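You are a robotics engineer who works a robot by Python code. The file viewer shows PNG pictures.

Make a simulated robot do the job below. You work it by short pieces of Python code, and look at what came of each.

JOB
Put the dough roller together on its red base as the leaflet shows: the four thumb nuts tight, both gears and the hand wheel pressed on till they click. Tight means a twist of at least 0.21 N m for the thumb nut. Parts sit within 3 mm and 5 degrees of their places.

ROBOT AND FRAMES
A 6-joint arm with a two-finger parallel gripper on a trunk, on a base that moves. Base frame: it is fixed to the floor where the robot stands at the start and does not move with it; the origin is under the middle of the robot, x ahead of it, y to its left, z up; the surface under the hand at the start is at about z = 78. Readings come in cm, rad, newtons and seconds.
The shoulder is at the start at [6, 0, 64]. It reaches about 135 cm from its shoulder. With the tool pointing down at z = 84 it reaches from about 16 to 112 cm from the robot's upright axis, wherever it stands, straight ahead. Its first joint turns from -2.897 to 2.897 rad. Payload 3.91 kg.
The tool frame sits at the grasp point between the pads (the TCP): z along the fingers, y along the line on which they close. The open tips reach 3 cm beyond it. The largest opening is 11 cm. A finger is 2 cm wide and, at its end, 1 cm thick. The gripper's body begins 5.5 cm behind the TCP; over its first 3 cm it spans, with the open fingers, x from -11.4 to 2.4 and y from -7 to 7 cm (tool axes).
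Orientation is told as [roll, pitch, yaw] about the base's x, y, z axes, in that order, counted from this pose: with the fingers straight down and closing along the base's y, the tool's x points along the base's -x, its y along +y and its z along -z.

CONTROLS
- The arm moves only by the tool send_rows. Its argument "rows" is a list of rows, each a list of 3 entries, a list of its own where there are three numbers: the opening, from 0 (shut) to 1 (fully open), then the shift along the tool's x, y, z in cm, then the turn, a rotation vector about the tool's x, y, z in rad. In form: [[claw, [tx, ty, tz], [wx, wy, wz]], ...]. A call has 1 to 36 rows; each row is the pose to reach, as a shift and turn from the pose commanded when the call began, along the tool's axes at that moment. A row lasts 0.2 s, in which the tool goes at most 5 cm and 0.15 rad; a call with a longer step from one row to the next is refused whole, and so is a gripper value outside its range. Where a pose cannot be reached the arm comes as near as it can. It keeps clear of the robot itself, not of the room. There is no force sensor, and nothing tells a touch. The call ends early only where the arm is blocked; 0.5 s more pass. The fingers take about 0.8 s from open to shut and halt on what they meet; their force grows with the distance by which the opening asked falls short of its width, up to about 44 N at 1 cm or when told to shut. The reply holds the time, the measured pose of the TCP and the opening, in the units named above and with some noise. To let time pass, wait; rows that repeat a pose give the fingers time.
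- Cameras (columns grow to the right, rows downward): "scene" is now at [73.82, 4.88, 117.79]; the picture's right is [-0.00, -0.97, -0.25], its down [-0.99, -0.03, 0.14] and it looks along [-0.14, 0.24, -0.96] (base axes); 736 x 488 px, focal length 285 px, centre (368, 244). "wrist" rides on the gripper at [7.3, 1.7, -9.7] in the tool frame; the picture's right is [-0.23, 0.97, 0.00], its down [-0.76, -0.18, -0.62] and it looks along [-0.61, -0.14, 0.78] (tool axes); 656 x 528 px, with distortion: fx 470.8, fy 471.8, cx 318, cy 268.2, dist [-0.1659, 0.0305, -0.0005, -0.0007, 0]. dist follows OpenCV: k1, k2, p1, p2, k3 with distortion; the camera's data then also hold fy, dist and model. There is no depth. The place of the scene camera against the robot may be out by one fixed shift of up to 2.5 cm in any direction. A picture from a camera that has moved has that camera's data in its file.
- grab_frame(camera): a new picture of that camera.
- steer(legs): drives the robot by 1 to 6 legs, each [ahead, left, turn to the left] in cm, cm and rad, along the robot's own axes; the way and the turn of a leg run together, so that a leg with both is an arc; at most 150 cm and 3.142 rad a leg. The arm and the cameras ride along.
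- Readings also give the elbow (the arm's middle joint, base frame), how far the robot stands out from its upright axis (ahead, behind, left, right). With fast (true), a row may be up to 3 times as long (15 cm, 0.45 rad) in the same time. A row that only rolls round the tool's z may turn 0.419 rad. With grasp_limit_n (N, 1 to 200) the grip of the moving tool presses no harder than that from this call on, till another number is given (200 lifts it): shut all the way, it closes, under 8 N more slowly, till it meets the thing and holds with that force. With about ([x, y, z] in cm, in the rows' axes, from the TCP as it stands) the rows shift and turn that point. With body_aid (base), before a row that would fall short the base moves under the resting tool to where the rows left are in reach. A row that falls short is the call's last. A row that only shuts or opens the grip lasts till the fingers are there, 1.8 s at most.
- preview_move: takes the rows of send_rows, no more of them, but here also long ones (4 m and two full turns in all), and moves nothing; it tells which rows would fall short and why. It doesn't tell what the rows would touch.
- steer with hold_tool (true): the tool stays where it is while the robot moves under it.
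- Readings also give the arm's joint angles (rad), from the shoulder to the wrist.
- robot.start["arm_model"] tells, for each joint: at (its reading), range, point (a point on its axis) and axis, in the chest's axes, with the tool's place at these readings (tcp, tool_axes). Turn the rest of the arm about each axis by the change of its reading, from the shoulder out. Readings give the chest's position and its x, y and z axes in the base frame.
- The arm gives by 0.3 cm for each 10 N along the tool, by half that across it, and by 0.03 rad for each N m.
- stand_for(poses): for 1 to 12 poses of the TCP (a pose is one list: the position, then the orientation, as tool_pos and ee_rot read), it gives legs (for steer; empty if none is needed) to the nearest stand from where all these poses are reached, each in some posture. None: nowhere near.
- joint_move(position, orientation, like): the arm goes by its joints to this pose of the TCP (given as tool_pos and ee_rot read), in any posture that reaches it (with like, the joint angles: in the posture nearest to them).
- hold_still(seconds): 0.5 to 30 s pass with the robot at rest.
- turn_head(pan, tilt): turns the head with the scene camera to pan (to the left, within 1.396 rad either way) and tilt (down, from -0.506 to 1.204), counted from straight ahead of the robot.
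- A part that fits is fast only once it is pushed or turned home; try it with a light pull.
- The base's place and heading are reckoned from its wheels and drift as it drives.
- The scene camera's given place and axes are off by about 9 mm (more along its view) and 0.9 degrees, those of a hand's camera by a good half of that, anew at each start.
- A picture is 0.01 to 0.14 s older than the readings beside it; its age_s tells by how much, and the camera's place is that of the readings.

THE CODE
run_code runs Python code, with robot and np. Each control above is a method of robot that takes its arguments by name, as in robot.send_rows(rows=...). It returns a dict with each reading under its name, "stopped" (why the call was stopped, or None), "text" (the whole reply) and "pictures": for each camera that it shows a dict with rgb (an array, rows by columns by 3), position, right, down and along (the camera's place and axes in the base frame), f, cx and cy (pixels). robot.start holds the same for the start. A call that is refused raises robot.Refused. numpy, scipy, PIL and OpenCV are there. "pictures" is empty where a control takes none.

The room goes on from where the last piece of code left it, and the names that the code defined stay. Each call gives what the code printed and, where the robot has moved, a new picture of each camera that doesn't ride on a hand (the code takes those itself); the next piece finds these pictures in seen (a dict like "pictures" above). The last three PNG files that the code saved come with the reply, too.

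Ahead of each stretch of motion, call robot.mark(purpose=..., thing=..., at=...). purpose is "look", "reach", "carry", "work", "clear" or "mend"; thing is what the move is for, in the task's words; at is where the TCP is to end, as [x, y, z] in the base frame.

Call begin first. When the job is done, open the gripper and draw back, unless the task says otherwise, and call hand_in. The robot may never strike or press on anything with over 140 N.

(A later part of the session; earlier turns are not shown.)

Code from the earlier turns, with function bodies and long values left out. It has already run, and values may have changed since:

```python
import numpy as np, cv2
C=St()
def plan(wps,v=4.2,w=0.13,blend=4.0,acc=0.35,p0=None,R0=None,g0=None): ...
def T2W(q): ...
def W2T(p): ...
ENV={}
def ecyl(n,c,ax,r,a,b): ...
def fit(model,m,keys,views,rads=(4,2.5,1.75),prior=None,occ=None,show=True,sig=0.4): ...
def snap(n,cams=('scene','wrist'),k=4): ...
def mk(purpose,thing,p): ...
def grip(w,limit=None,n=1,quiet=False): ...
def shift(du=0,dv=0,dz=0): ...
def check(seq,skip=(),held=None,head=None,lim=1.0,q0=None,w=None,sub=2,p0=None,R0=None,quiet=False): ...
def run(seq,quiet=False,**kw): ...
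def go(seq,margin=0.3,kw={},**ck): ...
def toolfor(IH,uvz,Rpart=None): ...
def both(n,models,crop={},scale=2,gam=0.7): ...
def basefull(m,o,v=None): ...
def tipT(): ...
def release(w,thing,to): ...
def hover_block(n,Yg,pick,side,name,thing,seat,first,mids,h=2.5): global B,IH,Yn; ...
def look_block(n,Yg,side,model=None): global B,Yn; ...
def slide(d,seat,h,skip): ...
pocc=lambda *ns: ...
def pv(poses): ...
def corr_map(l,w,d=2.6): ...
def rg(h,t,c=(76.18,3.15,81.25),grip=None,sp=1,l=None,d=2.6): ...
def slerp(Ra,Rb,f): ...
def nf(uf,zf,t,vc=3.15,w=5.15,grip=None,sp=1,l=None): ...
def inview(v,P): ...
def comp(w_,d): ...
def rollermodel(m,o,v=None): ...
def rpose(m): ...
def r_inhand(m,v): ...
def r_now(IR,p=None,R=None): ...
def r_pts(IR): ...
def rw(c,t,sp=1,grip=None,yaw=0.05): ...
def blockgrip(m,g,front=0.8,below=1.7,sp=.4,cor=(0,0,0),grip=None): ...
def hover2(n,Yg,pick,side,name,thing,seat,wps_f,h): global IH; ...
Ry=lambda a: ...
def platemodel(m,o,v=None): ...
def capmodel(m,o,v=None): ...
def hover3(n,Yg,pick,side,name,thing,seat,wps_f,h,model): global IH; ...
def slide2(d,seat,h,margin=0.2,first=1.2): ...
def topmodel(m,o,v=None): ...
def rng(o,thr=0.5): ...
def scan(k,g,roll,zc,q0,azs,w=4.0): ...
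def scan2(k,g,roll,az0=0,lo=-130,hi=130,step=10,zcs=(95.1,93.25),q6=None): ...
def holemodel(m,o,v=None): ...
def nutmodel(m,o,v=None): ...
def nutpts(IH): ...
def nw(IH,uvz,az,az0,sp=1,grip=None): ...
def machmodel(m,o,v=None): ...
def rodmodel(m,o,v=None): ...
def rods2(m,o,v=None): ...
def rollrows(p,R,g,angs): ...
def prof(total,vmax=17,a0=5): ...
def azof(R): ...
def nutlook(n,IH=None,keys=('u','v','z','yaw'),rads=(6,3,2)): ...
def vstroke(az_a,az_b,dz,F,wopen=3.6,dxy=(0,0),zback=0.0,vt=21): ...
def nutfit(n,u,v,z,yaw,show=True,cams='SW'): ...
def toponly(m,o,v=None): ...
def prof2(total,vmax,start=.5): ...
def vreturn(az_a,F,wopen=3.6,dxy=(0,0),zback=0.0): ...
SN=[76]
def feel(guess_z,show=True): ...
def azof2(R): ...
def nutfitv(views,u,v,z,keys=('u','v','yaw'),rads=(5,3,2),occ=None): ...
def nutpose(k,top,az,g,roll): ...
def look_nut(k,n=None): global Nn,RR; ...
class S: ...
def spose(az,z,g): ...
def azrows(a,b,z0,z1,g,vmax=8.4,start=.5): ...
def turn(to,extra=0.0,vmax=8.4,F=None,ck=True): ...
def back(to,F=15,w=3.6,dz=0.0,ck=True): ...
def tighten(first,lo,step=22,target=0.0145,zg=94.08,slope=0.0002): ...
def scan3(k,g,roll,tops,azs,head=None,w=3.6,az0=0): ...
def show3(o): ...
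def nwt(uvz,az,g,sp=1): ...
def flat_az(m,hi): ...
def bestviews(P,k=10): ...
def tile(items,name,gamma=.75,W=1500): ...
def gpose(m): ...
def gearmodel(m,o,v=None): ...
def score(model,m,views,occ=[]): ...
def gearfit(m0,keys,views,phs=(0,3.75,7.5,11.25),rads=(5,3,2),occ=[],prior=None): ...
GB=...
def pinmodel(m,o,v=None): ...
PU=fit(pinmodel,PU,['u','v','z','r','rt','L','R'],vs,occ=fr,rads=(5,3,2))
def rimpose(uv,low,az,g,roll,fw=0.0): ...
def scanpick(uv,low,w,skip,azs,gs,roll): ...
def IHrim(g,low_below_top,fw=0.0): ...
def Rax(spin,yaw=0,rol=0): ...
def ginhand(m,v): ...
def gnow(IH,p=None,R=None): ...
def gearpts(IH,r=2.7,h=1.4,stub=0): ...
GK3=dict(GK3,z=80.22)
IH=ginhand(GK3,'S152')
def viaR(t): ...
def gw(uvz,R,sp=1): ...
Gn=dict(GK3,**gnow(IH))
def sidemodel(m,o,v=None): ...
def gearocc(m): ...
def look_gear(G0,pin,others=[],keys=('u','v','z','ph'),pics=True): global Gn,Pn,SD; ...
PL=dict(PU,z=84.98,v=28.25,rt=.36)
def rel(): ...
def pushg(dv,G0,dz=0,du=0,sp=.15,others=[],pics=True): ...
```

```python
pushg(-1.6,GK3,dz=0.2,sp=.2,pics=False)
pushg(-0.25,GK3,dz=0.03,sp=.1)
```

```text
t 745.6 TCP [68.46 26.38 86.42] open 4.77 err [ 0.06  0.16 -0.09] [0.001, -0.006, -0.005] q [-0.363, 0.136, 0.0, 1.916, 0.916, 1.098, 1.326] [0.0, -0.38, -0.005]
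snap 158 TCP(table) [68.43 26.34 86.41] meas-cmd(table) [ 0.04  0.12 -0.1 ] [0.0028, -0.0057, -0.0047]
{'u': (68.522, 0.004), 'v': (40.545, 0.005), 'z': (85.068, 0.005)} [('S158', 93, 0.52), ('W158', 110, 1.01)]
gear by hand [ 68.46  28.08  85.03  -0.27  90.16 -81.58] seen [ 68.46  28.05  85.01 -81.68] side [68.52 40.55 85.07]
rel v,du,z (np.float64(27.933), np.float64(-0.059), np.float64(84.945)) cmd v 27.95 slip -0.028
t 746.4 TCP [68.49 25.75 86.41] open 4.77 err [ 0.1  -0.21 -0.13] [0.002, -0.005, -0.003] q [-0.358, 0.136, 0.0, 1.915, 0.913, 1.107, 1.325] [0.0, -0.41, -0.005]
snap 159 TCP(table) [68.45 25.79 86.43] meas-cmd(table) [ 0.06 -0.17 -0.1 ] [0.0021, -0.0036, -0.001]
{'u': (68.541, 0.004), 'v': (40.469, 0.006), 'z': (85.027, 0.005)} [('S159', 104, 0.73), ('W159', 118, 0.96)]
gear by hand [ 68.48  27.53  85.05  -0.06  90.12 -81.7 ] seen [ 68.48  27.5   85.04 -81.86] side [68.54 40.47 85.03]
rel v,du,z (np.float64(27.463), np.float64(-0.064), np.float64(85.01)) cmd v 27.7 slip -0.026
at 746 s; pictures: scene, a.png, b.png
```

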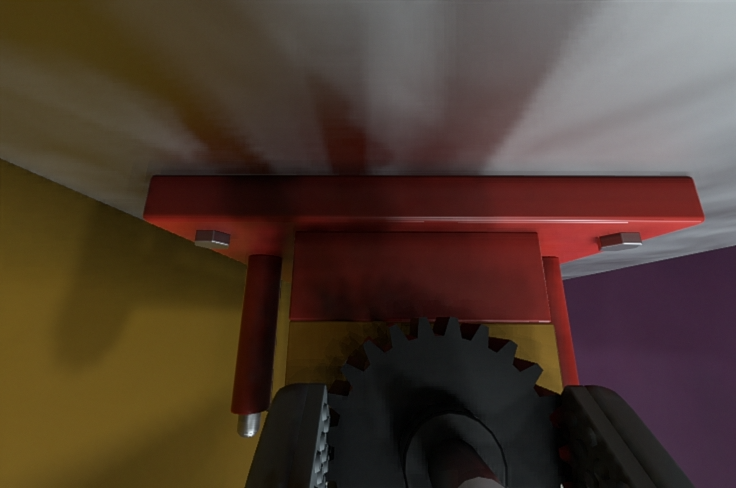

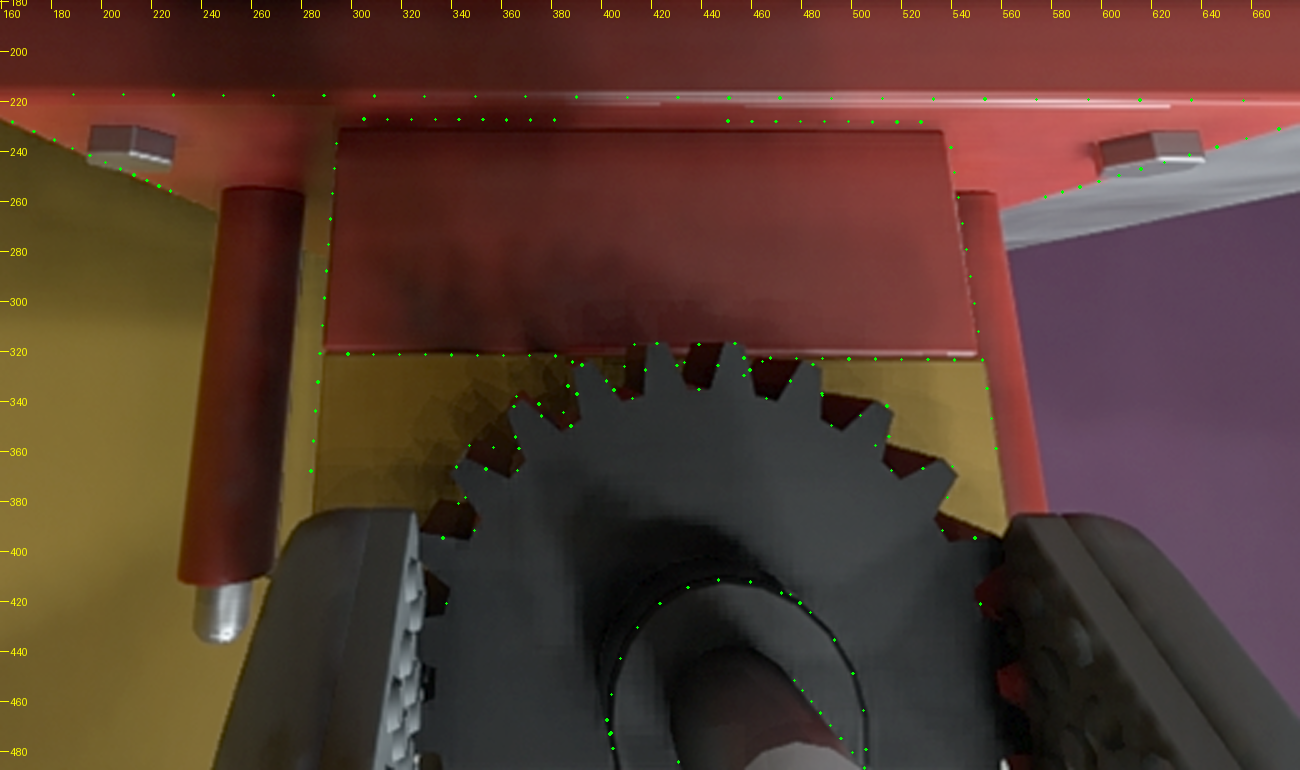

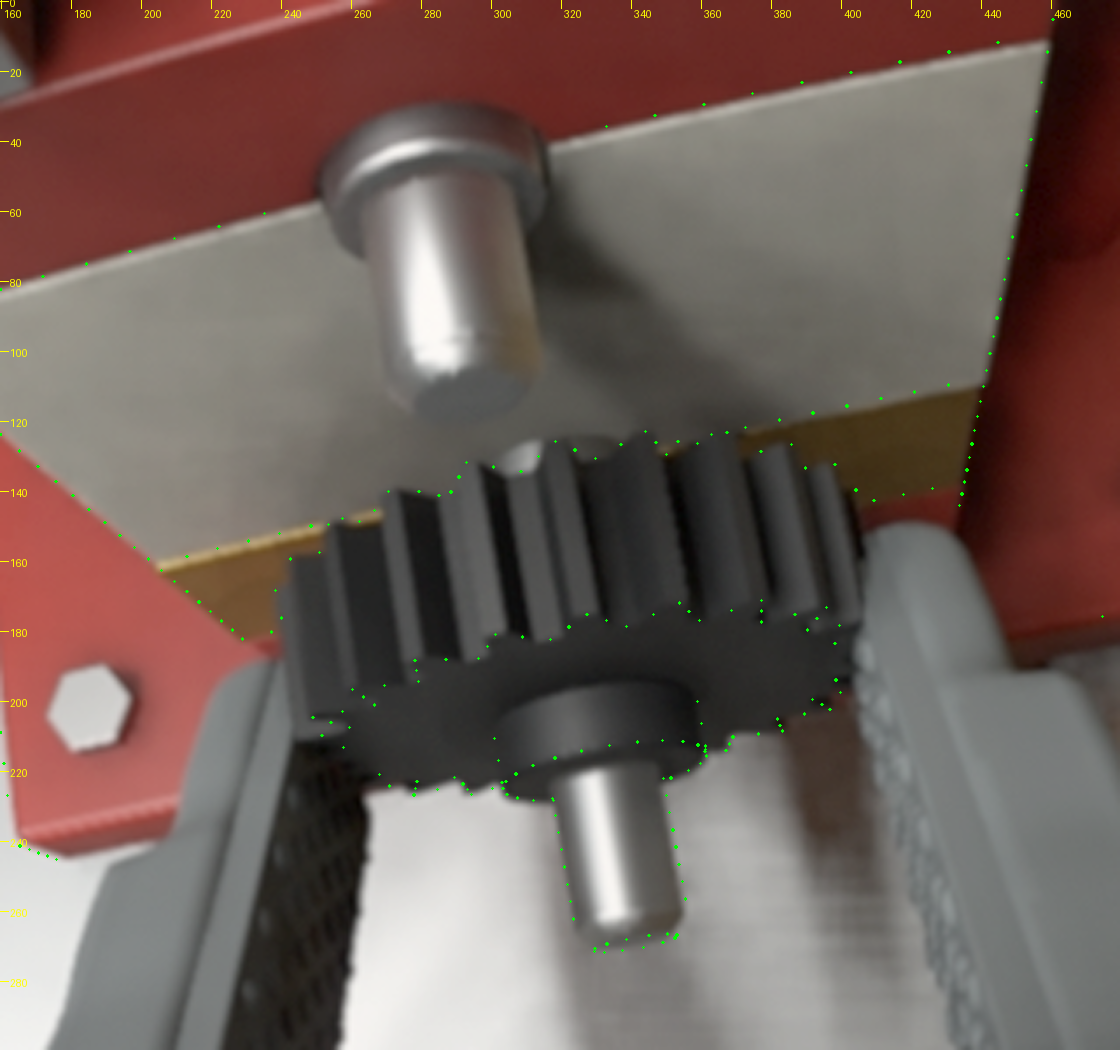

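```python
mk('mend','black gear',shift(0,-1.35,0))
pushg(-1.35,GK3,dz=0.0,sp=.25,pics=False)
n=SN[0]-1
Pn=fit(pinmodel,dict(PL,u=68.46,v=28.0+SD['v']-40.43,z=84.95+SD['z']-85,L=1.38),['u','v'],['W%d'%n],occ=gearocc(Gn),rads=(6,4,2))
Pu=fit(pinmodel,dict(PU,rt=.36,L=1.38,v=28.15+SD['v']-40.43,z=89.95+SD['z']-85),['u','v','L'],['W%d'%n],rads=(6,4,2))
print('lower pin end rel',Pn['v']-SD['v']+40.43,'upper',Pu['v']-SD['v']+40.43)
both(n,[(gearmodel,Gn),(sidemodel,SD),(pinmodel,Pn),(pinmodel,Pu)],crop={'S':(160,180,680,488),'W':(200,0,420,200)},scale={'S':1,'W':5})
```

```text
t 747.3 TCP [68.39 24.49 86.52] open 4.77 err [-0.01 -0.12 -0.02] [0.004, -0.005, -0.003] q [-0.333, 0.131, 0.0, 1.92, 0.911, 1.121, 1.307] [0.0, -0.4, -0.005]
snap 160 TCP(table) [68.4  24.45 86.5 ] meas-cmd(table) [ 0.01 -0.17 -0.03] [0.0041, -0.0049, -0.0008]
{'u': (68.477, 0.004), 'v': (40.546, 0.006), 'z': (85.067, 0.006)} [('S160', 98, 0.6), ('W160', 127, 0.7)]
gear by hand [ 68.43  26.19  85.13  -0.05  90.24 -81.63] seen [ 68.43  26.16  85.11 -81.8 ] side [68.48 40.55 85.07]
rel v,du,z (np.float64(26.045), np.float64(-0.05), np.float64(85.046)) cmd v 26.35 slip -0.028
{'u': (68.424, 0.008), 'v': (28.037, 0.012)} [('W160', 23, 0.26)]
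{'u': (68.462, 0.004), 'v': (28.319, 0.009), 'L': (1.292, 0.021)} [('W160', 48, 0.37)]
lower pin end rel 27.92072750354735 upper 28.20312400117843
at 747 s; pictures: scene, a.png, b.png
```

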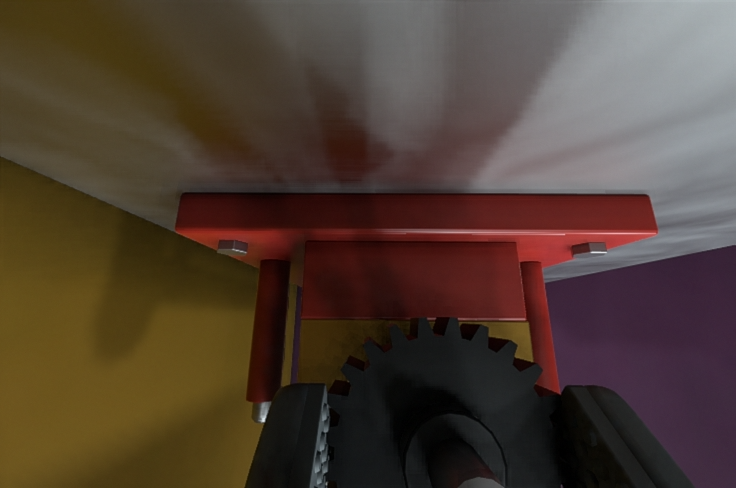

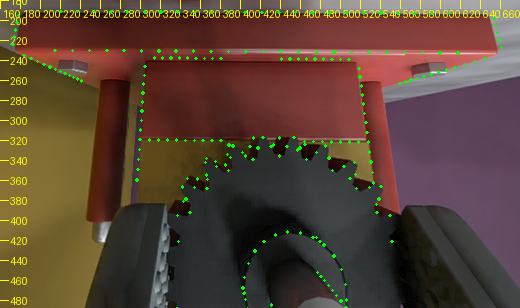

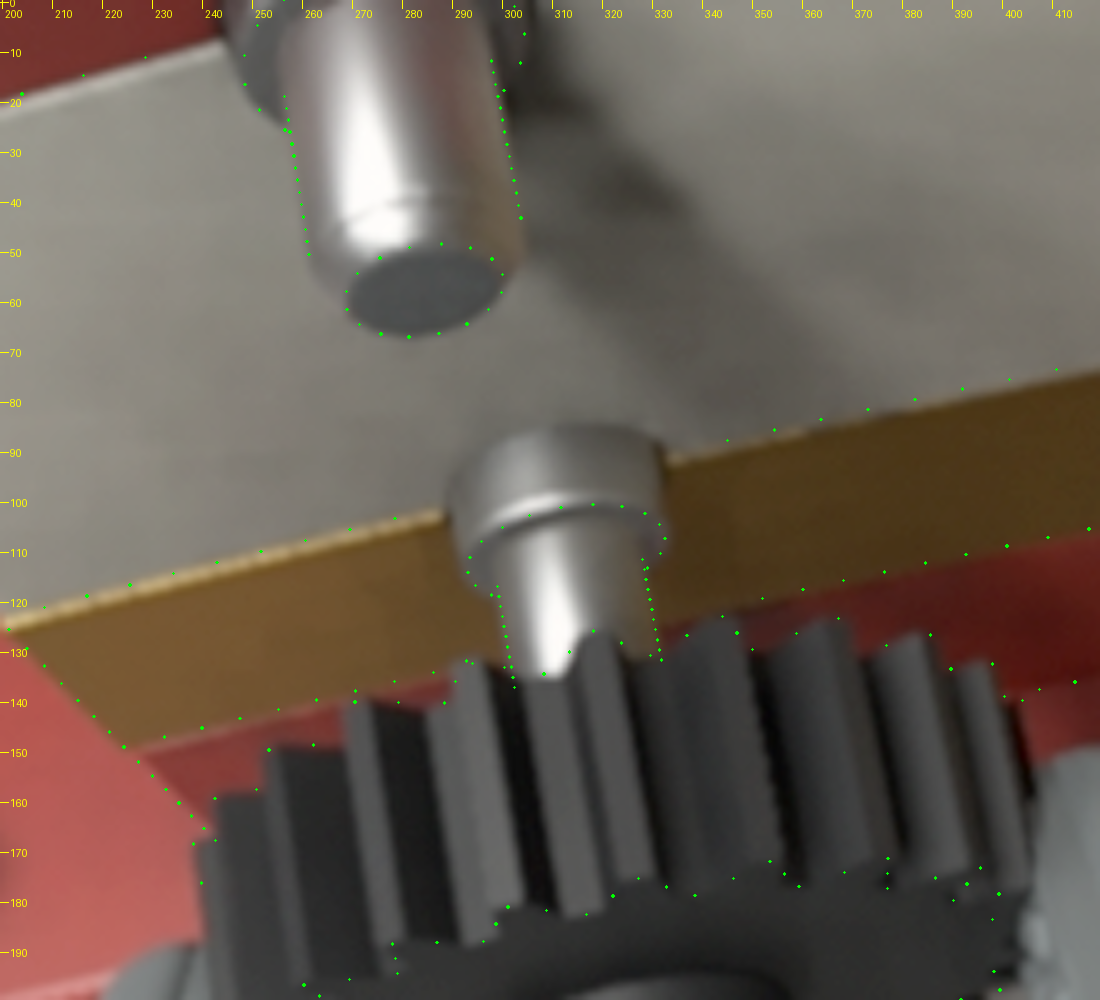

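```python
mk('work','black gear',shift(0,2.2,-0.08))
run(plan([(shift(0,0.4,-0.06),C.R,0,.2),(shift(0,2.1,-0.08),C.R,0,.2),(shift(0,3.05,-0.2),C.R,0,.1)],blend=0.3))
n=SN[0];SN[0]+=1;snap(n);look_gear(GK3,None,pics=False);print(rel(),gnow(IH,C.p,C.R)['v'])
if rel()[0]>28.2:
    pushg(28.03-gnow(IH,C.p,C.R)['v'],GK3,dz=0.17,sp=.12,pics=True)
```

```text
t 748.6 TCP [68.42 26.58 86.38] open 4.77 err [ 0.02 -1.09  0.04] [-0.002, -0.004, -0.005] q [-0.374, 0.138, 0.0, 1.911, 0.911, 1.093, 1.337] [0.01, -0.43, -0.007]
snap 161 TCP(table) [68.42 26.61 86.39] meas-cmd(table) [ 0.03 -1.05  0.06] [-0.0009, -0.0042, -0.0029]
{'u': (68.497, 0.004), 'v': (40.486, 0.005), 'z': (85.048, 0.004)} [('S161', 95, 0.47), ('W161', 109, 0.95)]
gear by hand [ 68.45  28.35  85.    -0.17  89.95 -81.67] seen [ 68.45  28.31  84.99 -81.78] side [68.5  40.49 85.05]
(np.float64(28.257), np.float64(-0.046), np.float64(84.944)) 29.39999999999999
t 749.8 TCP [68.5  26.35 86.36] open 4.77 err [ 0.11  0.06 -0.15] [0.003, -0.004, -0.003] q [-0.363, 0.136, 0.0, 1.916, 0.918, 1.096, 1.326] [0.0, -0.37, -0.005]
snap 162 TCP(table) [68.45 26.36 86.38] meas-cmd(table) [ 0.06  0.06 -0.13] [0.003, -0.0052, -0.0038]
{'u': (68.54, 0.004), 'v': (40.504, 0.005), 'z': (85.041, 0.005)} [('S162', 93, 0.49), ('W162', 113, 1.04)]
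gear by hand [ 68.48  28.1   85.    -0.21  90.17 -81.61] seen [ 68.48  28.07  84.98 -81.7 ] side [68.54 40.5  85.04]
rel v,du,z (np.float64(27.994), np.float64(-0.056), np.float64(84.945)) cmd v 28.03 slip -0.029
at 750 s; pictures: scene, a.png, b.png
```

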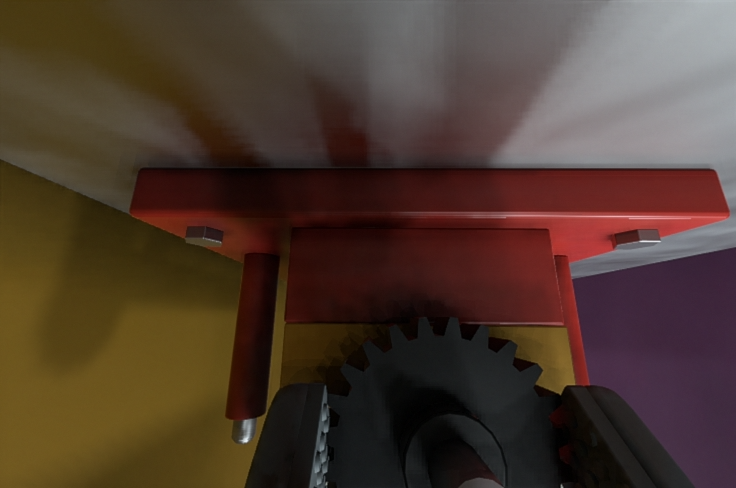

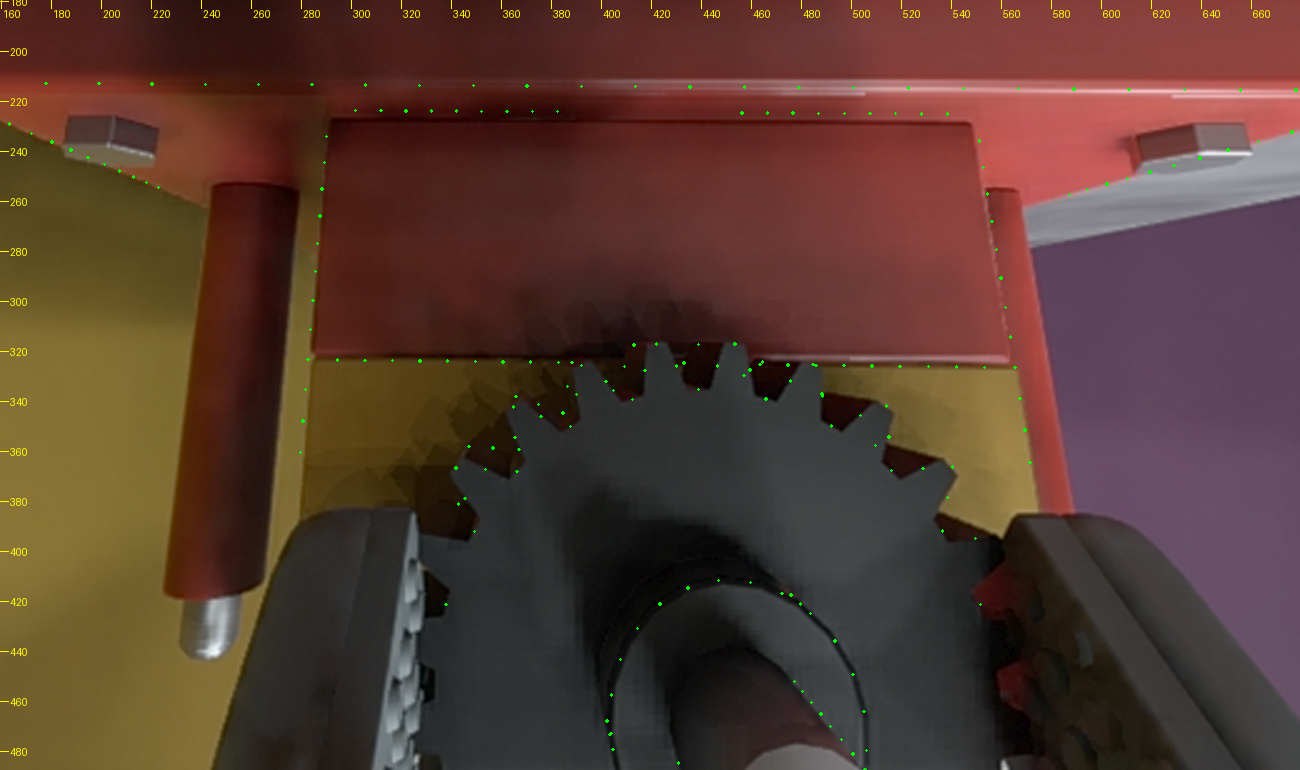

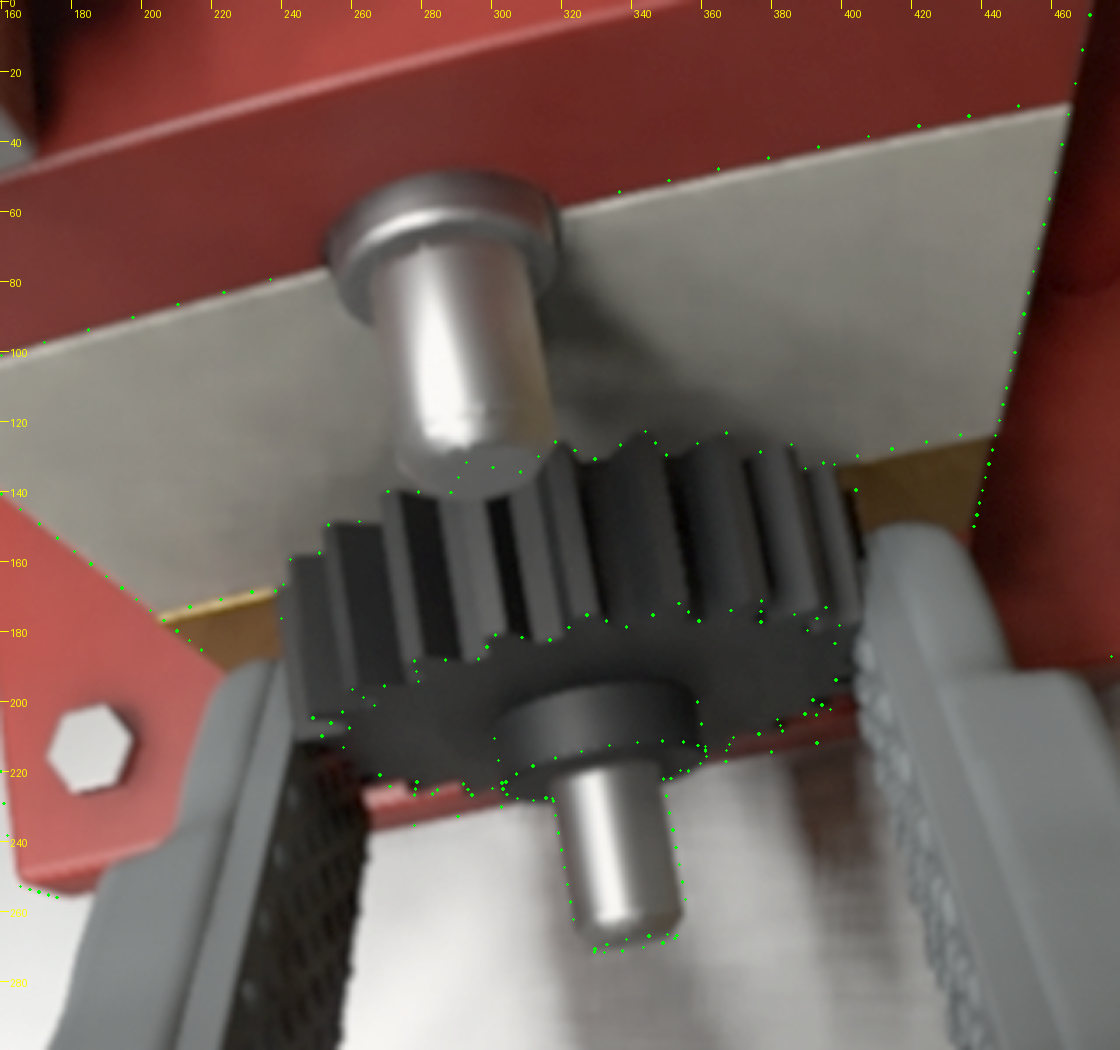

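```python
c0=gnow(IH,C.p,C.R)['v']
run(plan([(shift(0,29.2-c0,-0.15),C.R,0,.12)])+plan([(shift(0,28.5-c0,-0.04),C.R,0,.15)],p0=shift(0,29.2-c0,-0.15)))
n=SN[0];SN[0]+=1;snap(n);look_gear(GK3,None,pics=False);print(rel(),gnow(IH,C.p,C.R)['v'])
GKf=dict(Gn,u=68.54+rel()[1],v=rel()[0],z=rel()[2]);print(GKf)
```

```text
t 751.0 TCP [68.52 26.7  86.45] open 4.77 err [ 0.12 -0.06 -0.02] [0.004, -0.004, -0.004] q [-0.368, 0.138, 0.0, 1.913, 0.916, 1.094, 1.332] [0.0, -0.4, -0.005]
snap 163 TCP(table) [68.47 26.67 86.42] meas-cmd(table) [ 0.08 -0.1  -0.04] [0.0027, -0.0043, -0.002]
{'u': (68.55, 0.004), 'v': (40.55, 0.005), 'z': (85.087, 0.005)} [('S163', 95, 0.6), ('W163', 111, 0.91)]
gear by hand [ 68.5   28.41  85.04  -0.12  90.15 -81.66] seen [ 68.5   28.38  85.03 -81.76] side [68.55 40.55 85.09]
(np.float64(28.258), np.float64(-0.051), np.float64(84.943)) 28.5
{'u': np.float64(68.489), 'v': np.float64(28.258), 'z': np.float64(84.943), 'ph': np.float64(-81.75924873069755), 'ro': np.float64(2.67829112635933), 'ri': np.float64(2.2660132850460255), 'h': 1.4, 'at': np.float64(2.1222535299767475), 'ar': np.float64(4.700358962631315), 'r': np.float64(0.543629703818134), 'hub': 1, 'hh': np.float64(0.5609377580129797), 'hr': np.float64(0.9206858072491877), 'sh': np.float64(2.119202007064932), 'sr': np.float64(0.500638078974359), 'yaw': np.float64(-0.11507401339212543), 'pit': 0, 'rol': np.float64(90.15396892230383), 'both': 1}
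at 751 s; pictures: scene
```

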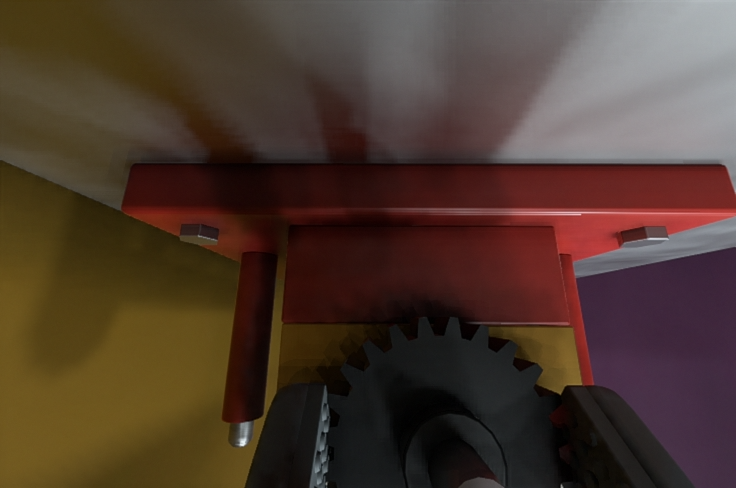

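```python
ecyl('black',(68.5,84.95),1,2.7,28.2,29.7);ecyl('hub',(68.5,84.95),1,0.93,27.6,28.3);ecyl('stub',(68.5,84.95),1,0.5,26.05,27.7)
azb=13.1+0.74-60;GAMB=32
pg,Rg=rimpose((52.67,-14.89),79.05,azb,GAMB,0)
ph=pg-Rg[:,2]*1.5+np.array([0,0,3.0])
g0=6.4/11
p1=C.p+T2W((-0.3,-4.0,2.0));Ra=C.R
wps=[(p1,C.R,g0,.6),(T2W((62,12,89.5)),slerp(Ra,Rg,.2),g0),(T2W((55,-5,90)),slerp(Ra,Rg,.75),g0),(ph,Rg,g0,.8)]
seq=plan(wps,g0=g0)
print(check(seq,lim=3.0))
```

```text
17 rows; q end [-0.03 -0.3   0.    2.29 -0.5   0.76  0.97] margins [2.5  1.16 0.27 1.95 0.79 1.67] min|q5| 0.76 max dq 0.11 
  near: ['finger-black 0.33@0', 'finger-whR 0.66@0', 'finger-brR 0.74@0', 'finger-rodFR 1.38@0', 'finger-rodNR 1.44@0', 'forearm-ledge 1.57@3', 'finger-hub 2.09@0', 'finger-steelax 2.31@0', 'finger-stub 2.40@1', 'finger-pedR 2.45@0', 'wrist-ledge 2.57@3', 'forearm-sheet0 2.93@3']
0.33
at 751 s; pictures: none, as the robot has not moved
```

```python
p1=C.p+T2W((-0.3,-4.0,1.2))
wps=[(p1,C.R,g0,.6),(T2W((61.5,12,89)),slerp(Ra,Rg,.15),g0),(T2W((55,-5,90)),slerp(Ra,Rg,.75),g0),(ph,Rg,g0,.8)]
release(6.4,'black gear',p1)
mk('reach','blue gear',pg)
go(plan(wps),0.25,lim=3.0)
n=SN[0];SN[0]+=1;snap(n)
GB2=fit(gearmodel,dict(GB,z=80.2),['u','v','z','ph'],['S%d'%n,'W%d'%n],rads=(5,3,2))
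both(n,[(gearmodel,GB2)],scale=1.5)
```

```text
t 751.6 TCP [68.37 26.58 86.4 ] open 6.37 err [-0.03 -0.19 -0.07] [0.002, -0.003, -0.003] q [-0.368, 0.136, 0.0, 1.915, 0.915, 1.096, 1.333] [0.0, -0.39, -0.005]
18 rows; q end [-0.03 -0.3   0.    2.29 -0.5   0.76  0.97] margins [2.5  1.16 0.27 1.95 0.78 1.67] min|q5| 0.76 max dq 0.11 
  near: ['finger-black 0.32@0', 'finger-whR 0.68@0', 'finger-brR 0.72@0', 'finger-rodFR 1.39@0', 'finger-rodNR 1.46@0', 'finger-hub 2.04@1', 'finger-stub 2.25@2', 'finger-steelax 2.30@0', 'finger-pedR 2.39@0', 'forearm-ledge 2.44@3']
t 756.6 TCP [ 51.7  -13.85  86.4 ] open 6.37 err [ 0.09 -0.07  0.  ] [0.006, 0.001, -0.003] q [-0.033, -0.305, 0.0, 2.295, -0.492, 0.761, 0.97] [0.0, -0.4, -0.005]
snap 164 TCP(table) [ 51.66 -13.87  86.34] meas-cmd(table) [ 0.05 -0.09 -0.05] [0.0064, 0.0008, -0.0021]
{'u': (52.629, 0.003), 'v': (-14.855, 0.003), 'z': (80.267, 0.005), 'ph': (13.081, 0.082)} [('S164', 120, 0.32), ('W164', 119, 0.32)]
at 757 s; pictures: scene, a.png, b.png
```

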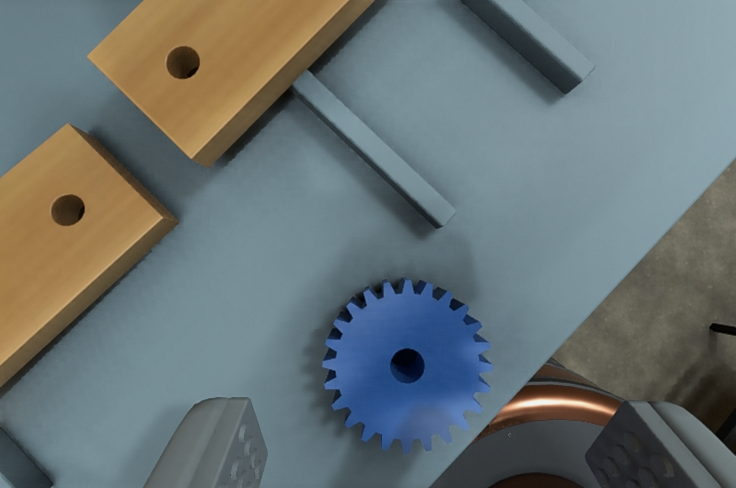

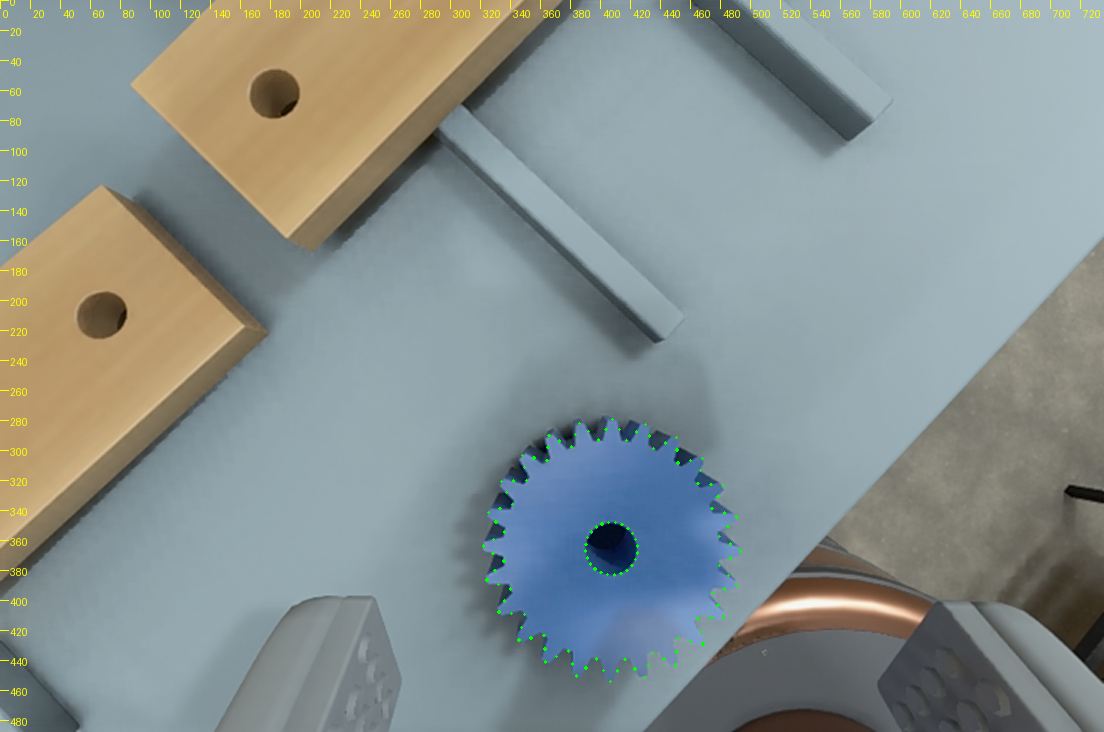

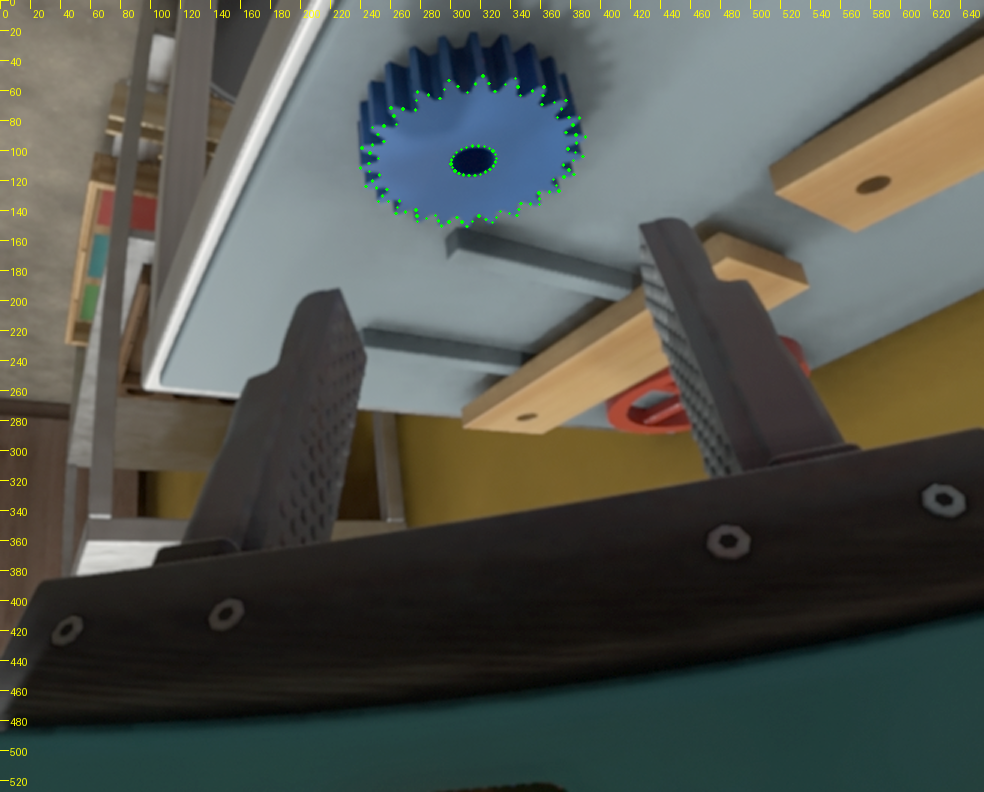

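```python
off=np.array([-0.06,0.08,0.09])
pg,Rg=rimpose((52.635,-14.86),79.07,azb,GAMB,0)
go(plan([(pg+T2W(off)+np.array([0,0,1.0])-Rg[:,2]*0.2,Rg,6.3/11,.6),(pg+T2W(off),Rg,6.2/11,.35)],blend=1.0),0.1,lim=2)
e=W2T(np.array(C.last['tool_pos'])-pg);print('off target',e)
if np.abs(e).max()<0.22:
    grip(0,200)
    n=SN[0];SN[0]+=1;snap(n)
    GB3=fit(gearmodel,GB2,['u','v','z','ph'],['S%d'%n,'W%d'%n],rads=(5,3,2))
    both(n,[(gearmodel,GB3)],crop={'S':(100,200,650,488),'W':(180,80,480,320)},scale={'S':2,'W':3})
```

```text
4 rows; q end [-0.02 -0.26  0.    2.34 -0.55  0.68  1.03] margins [2.83 1.17 0.22 2.31 1.25 1.97] min|q5| 0.68 max dq 0.03 
  near: ['finger-blue 0.31@3', 'finger-mat 0.32@3', 'finger-table 1.07@3']
t 758.0 TCP [ 52.09 -14.41  82.08] open 6.13 err [ 0.03 -0.17 -0.15] [0.002, -0.0, -0.002] q [-0.024, -0.265, 0.0, 2.349, -0.548, 0.674, 1.035] [0.0, -0.4, -0.005]
off target [-0.03 -0.09 -0.06]
t 759.0 TCP [ 52.11 -14.45  82.08] open 4.76 err [ 0.05 -0.2  -0.15] [0.001, 0.001, -0.004] q [-0.023, -0.264, 0.0, 2.347, -0.546, 0.675, 1.031] [0.0, -0.4, -0.005]
snap 165 TCP(table) [ 52.08 -14.43  82.06] meas-cmd(table) [ 0.01 -0.19 -0.17] [0.0022, 0.0014, -0.0026]
{'u': (52.58, 0.003), 'v': (-14.942, 0.004), 'z': (80.235, 0.004), 'ph': (13.264, 0.091)} [('S165', 41, 0.46), ('W165', 88, 0.32)]
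at 759 s; pictures: scene, a.png, b.png
```

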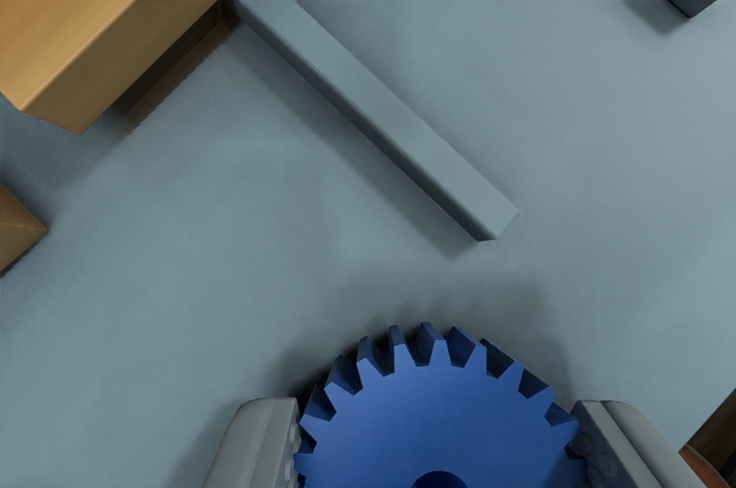

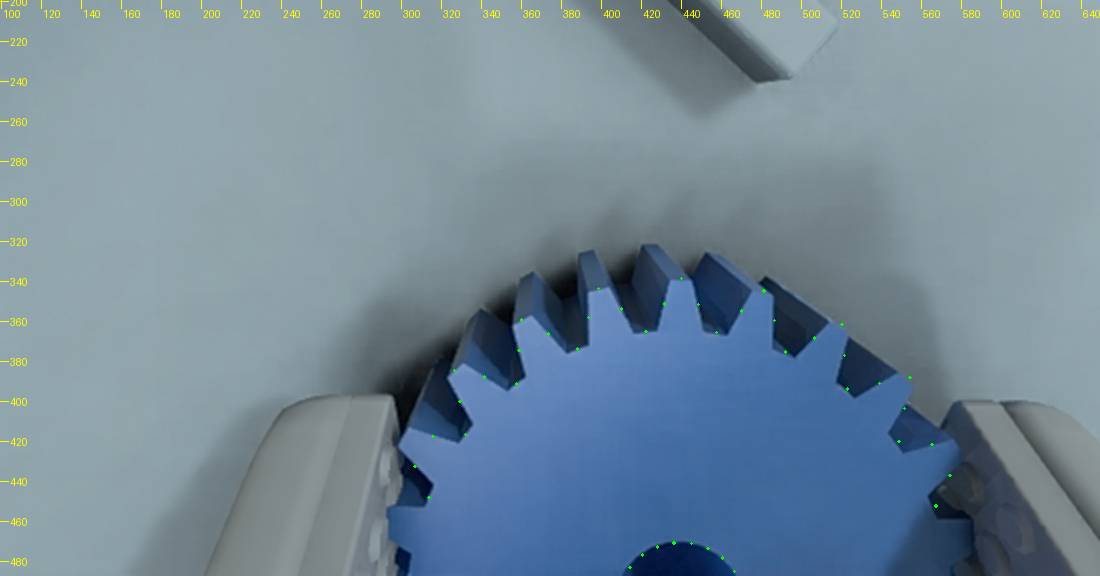

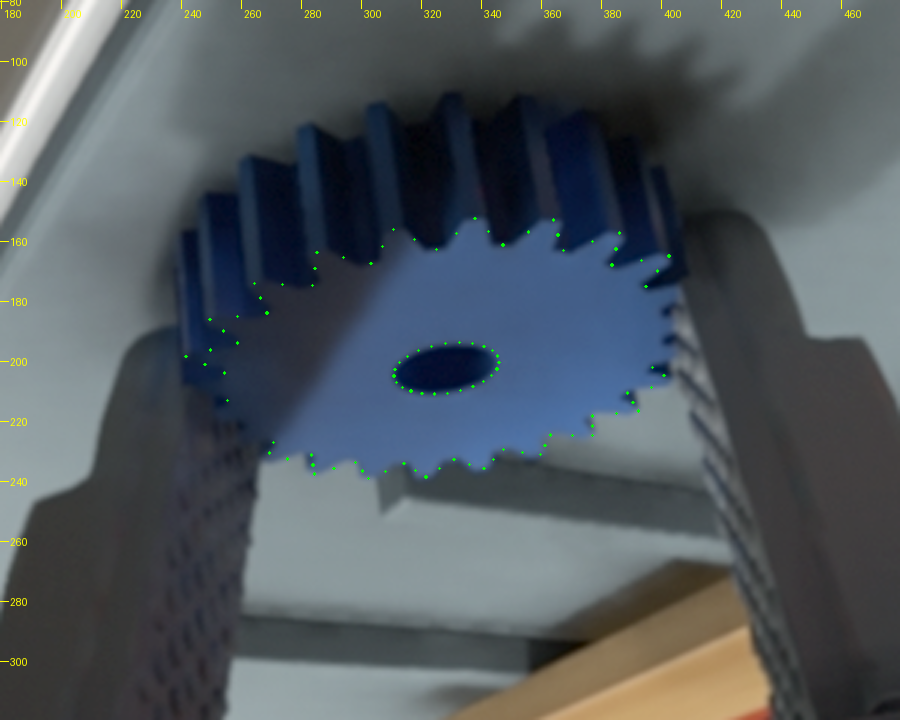

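```python
IH=ginhand(GB3,'S165');print(IH,-90+GB3['ph']-azof2(C.mR))
ENV.pop('blue',None);spin=-30.74
pe,Re=toolfor(IH,(68.46,25.9,90.05),Rax(spin));Ra=C.R
mid=[((55,-4,88),.25),((60,10,90.5),.75),((65.5,21,90.3),.98)]
wps=[(C.p+T2W((0,0.3,3.2)),C.R,0,.6)]+[gw(a,viaR(t)) for a,t in mid]+[(pe,Re,0,.6)]
seq=plan(wps);print(check(seq,w=4.8,held=gearpts(IH),lim=3.0,skip=(('held','mat'),('held','table'))))
```

```text
(array([0.36, 0.01, 1.93]), array([[-0.43,  0.73, -0.53],
       [ 0.86,  0.51,  0.  ],
       [ 0.27, -0.45, -0.85]])) -30.42512109526472
19 rows; q end [-0.28  0.13  0.    1.91  1.1   1.24  1.22] margins [2.58 1.18 0.23 1.76 0.69 1.78] min|q5| 0.69 max dq 0.13 
  near: ['finger-mat 0.85@0', 'held-black 0.90@18', 'held-whiteax 1.16@18', 'held-hub 1.51@18', 'finger-table 1.60@0', 'finger-whiteax 1.83@18', 'held-stub 1.91@18', 'held-steelax 1.91@18', 'held-nutNR 2.32@18', 'held-nutFR 2.34@18', 'finger-black 2.48@18', 'held-whR 2.53@18', 'held-capR 2.53@18', 'held-barF 2.53@18', 'held-barN 2.53@18', 'finger-whR 2.64@18', 'finger-capR 2.64@18', 'forearm-ledge 2.67@18', 'held-rl3 2.72@0']
0.85
at 759 s; pictures: none, as the robot has not moved
```

```python
mk('carry','blue gear',toolfor(IH,(68.46,28.25,90.0),Rax(spin))[0])
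run(seq)
n=SN[0];SN[0]+=1;snap(n)
GKf=dict(GKf,yaw=0,rol=90)
look_gear(GB3,dict(PU,rt=.36,L=1.38,v=28.3,z=89.96),others=[dict(GKf,v=28.35,z=85.0)],pics=False)
K2=fit(gearmodel,dict(GKf,v=GKf['v']+SD['v']-40.43,z=GKf['z']+SD['z']-85,both=0),['u','v','z','ph'],['S%d'%n,'W%d'%n],occ=gearocc(Gn),rads=(5,3,2))
print(rel(),gnow(IH,C.p,C.R))
both(n,[(gearmodel,Gn),(gearmodel,K2),(sidemodel,SD),(pinmodel,Pn)],scale=2)
```

```text
t 764.2 TCP [68.69 23.89 90.7 ] open 4.76 err [ 0.24 -0.18 -0.07] [0.001, -0.001, -0.003] q [-0.284, 0.122, 0.0, 1.915, 1.105, 1.236, 1.222] [0.0, -0.4, -0.005]
snap 166 TCP(table) [68.61 23.89 90.73] meas-cmd(table) [ 0.16 -0.18 -0.03] [0.0022, -0.001, -0.0024]
{'u': (68.579, 0.004), 'v': (40.545, 0.008), 'z': (85.0, 0.006)} [('S166', 142, 0.4), ('W166', 91, 0.75)]
gear by hand [ 68.62  25.72  90.02  -0.14  90.13 -30.68] seen [ 68.62  25.72  89.99 -31.01] side [68.58 40.55 85.  ]
{'u': (68.576, 0.016), 'v': (28.22, 0.021)} [('S166', 0, None), ('W166', 11, 0.3)]
{'u': (68.527, 0.004), 'v': (28.365, 0.011), 'z': (84.971, 0.004), 'ph': (-81.992, 0.105)} [('S166', 117, 0.28), ('W166', 14, 0.4)]
(np.float64(25.604), np.float64(0.041), np.float64(89.993)) {'u': np.float64(68.45999999999997), 'v': np.float64(25.899999999999988), 'z': np.float64(90.04999999999997), 'yaw': np.float64(3.1805546814635168e-15), 'pit': 0, 'rol': np.float64(90.00000000000001), 'ph': np.float64(-30.739999999999995)}
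at 764 s; pictures: scene, a.png, b.png
```

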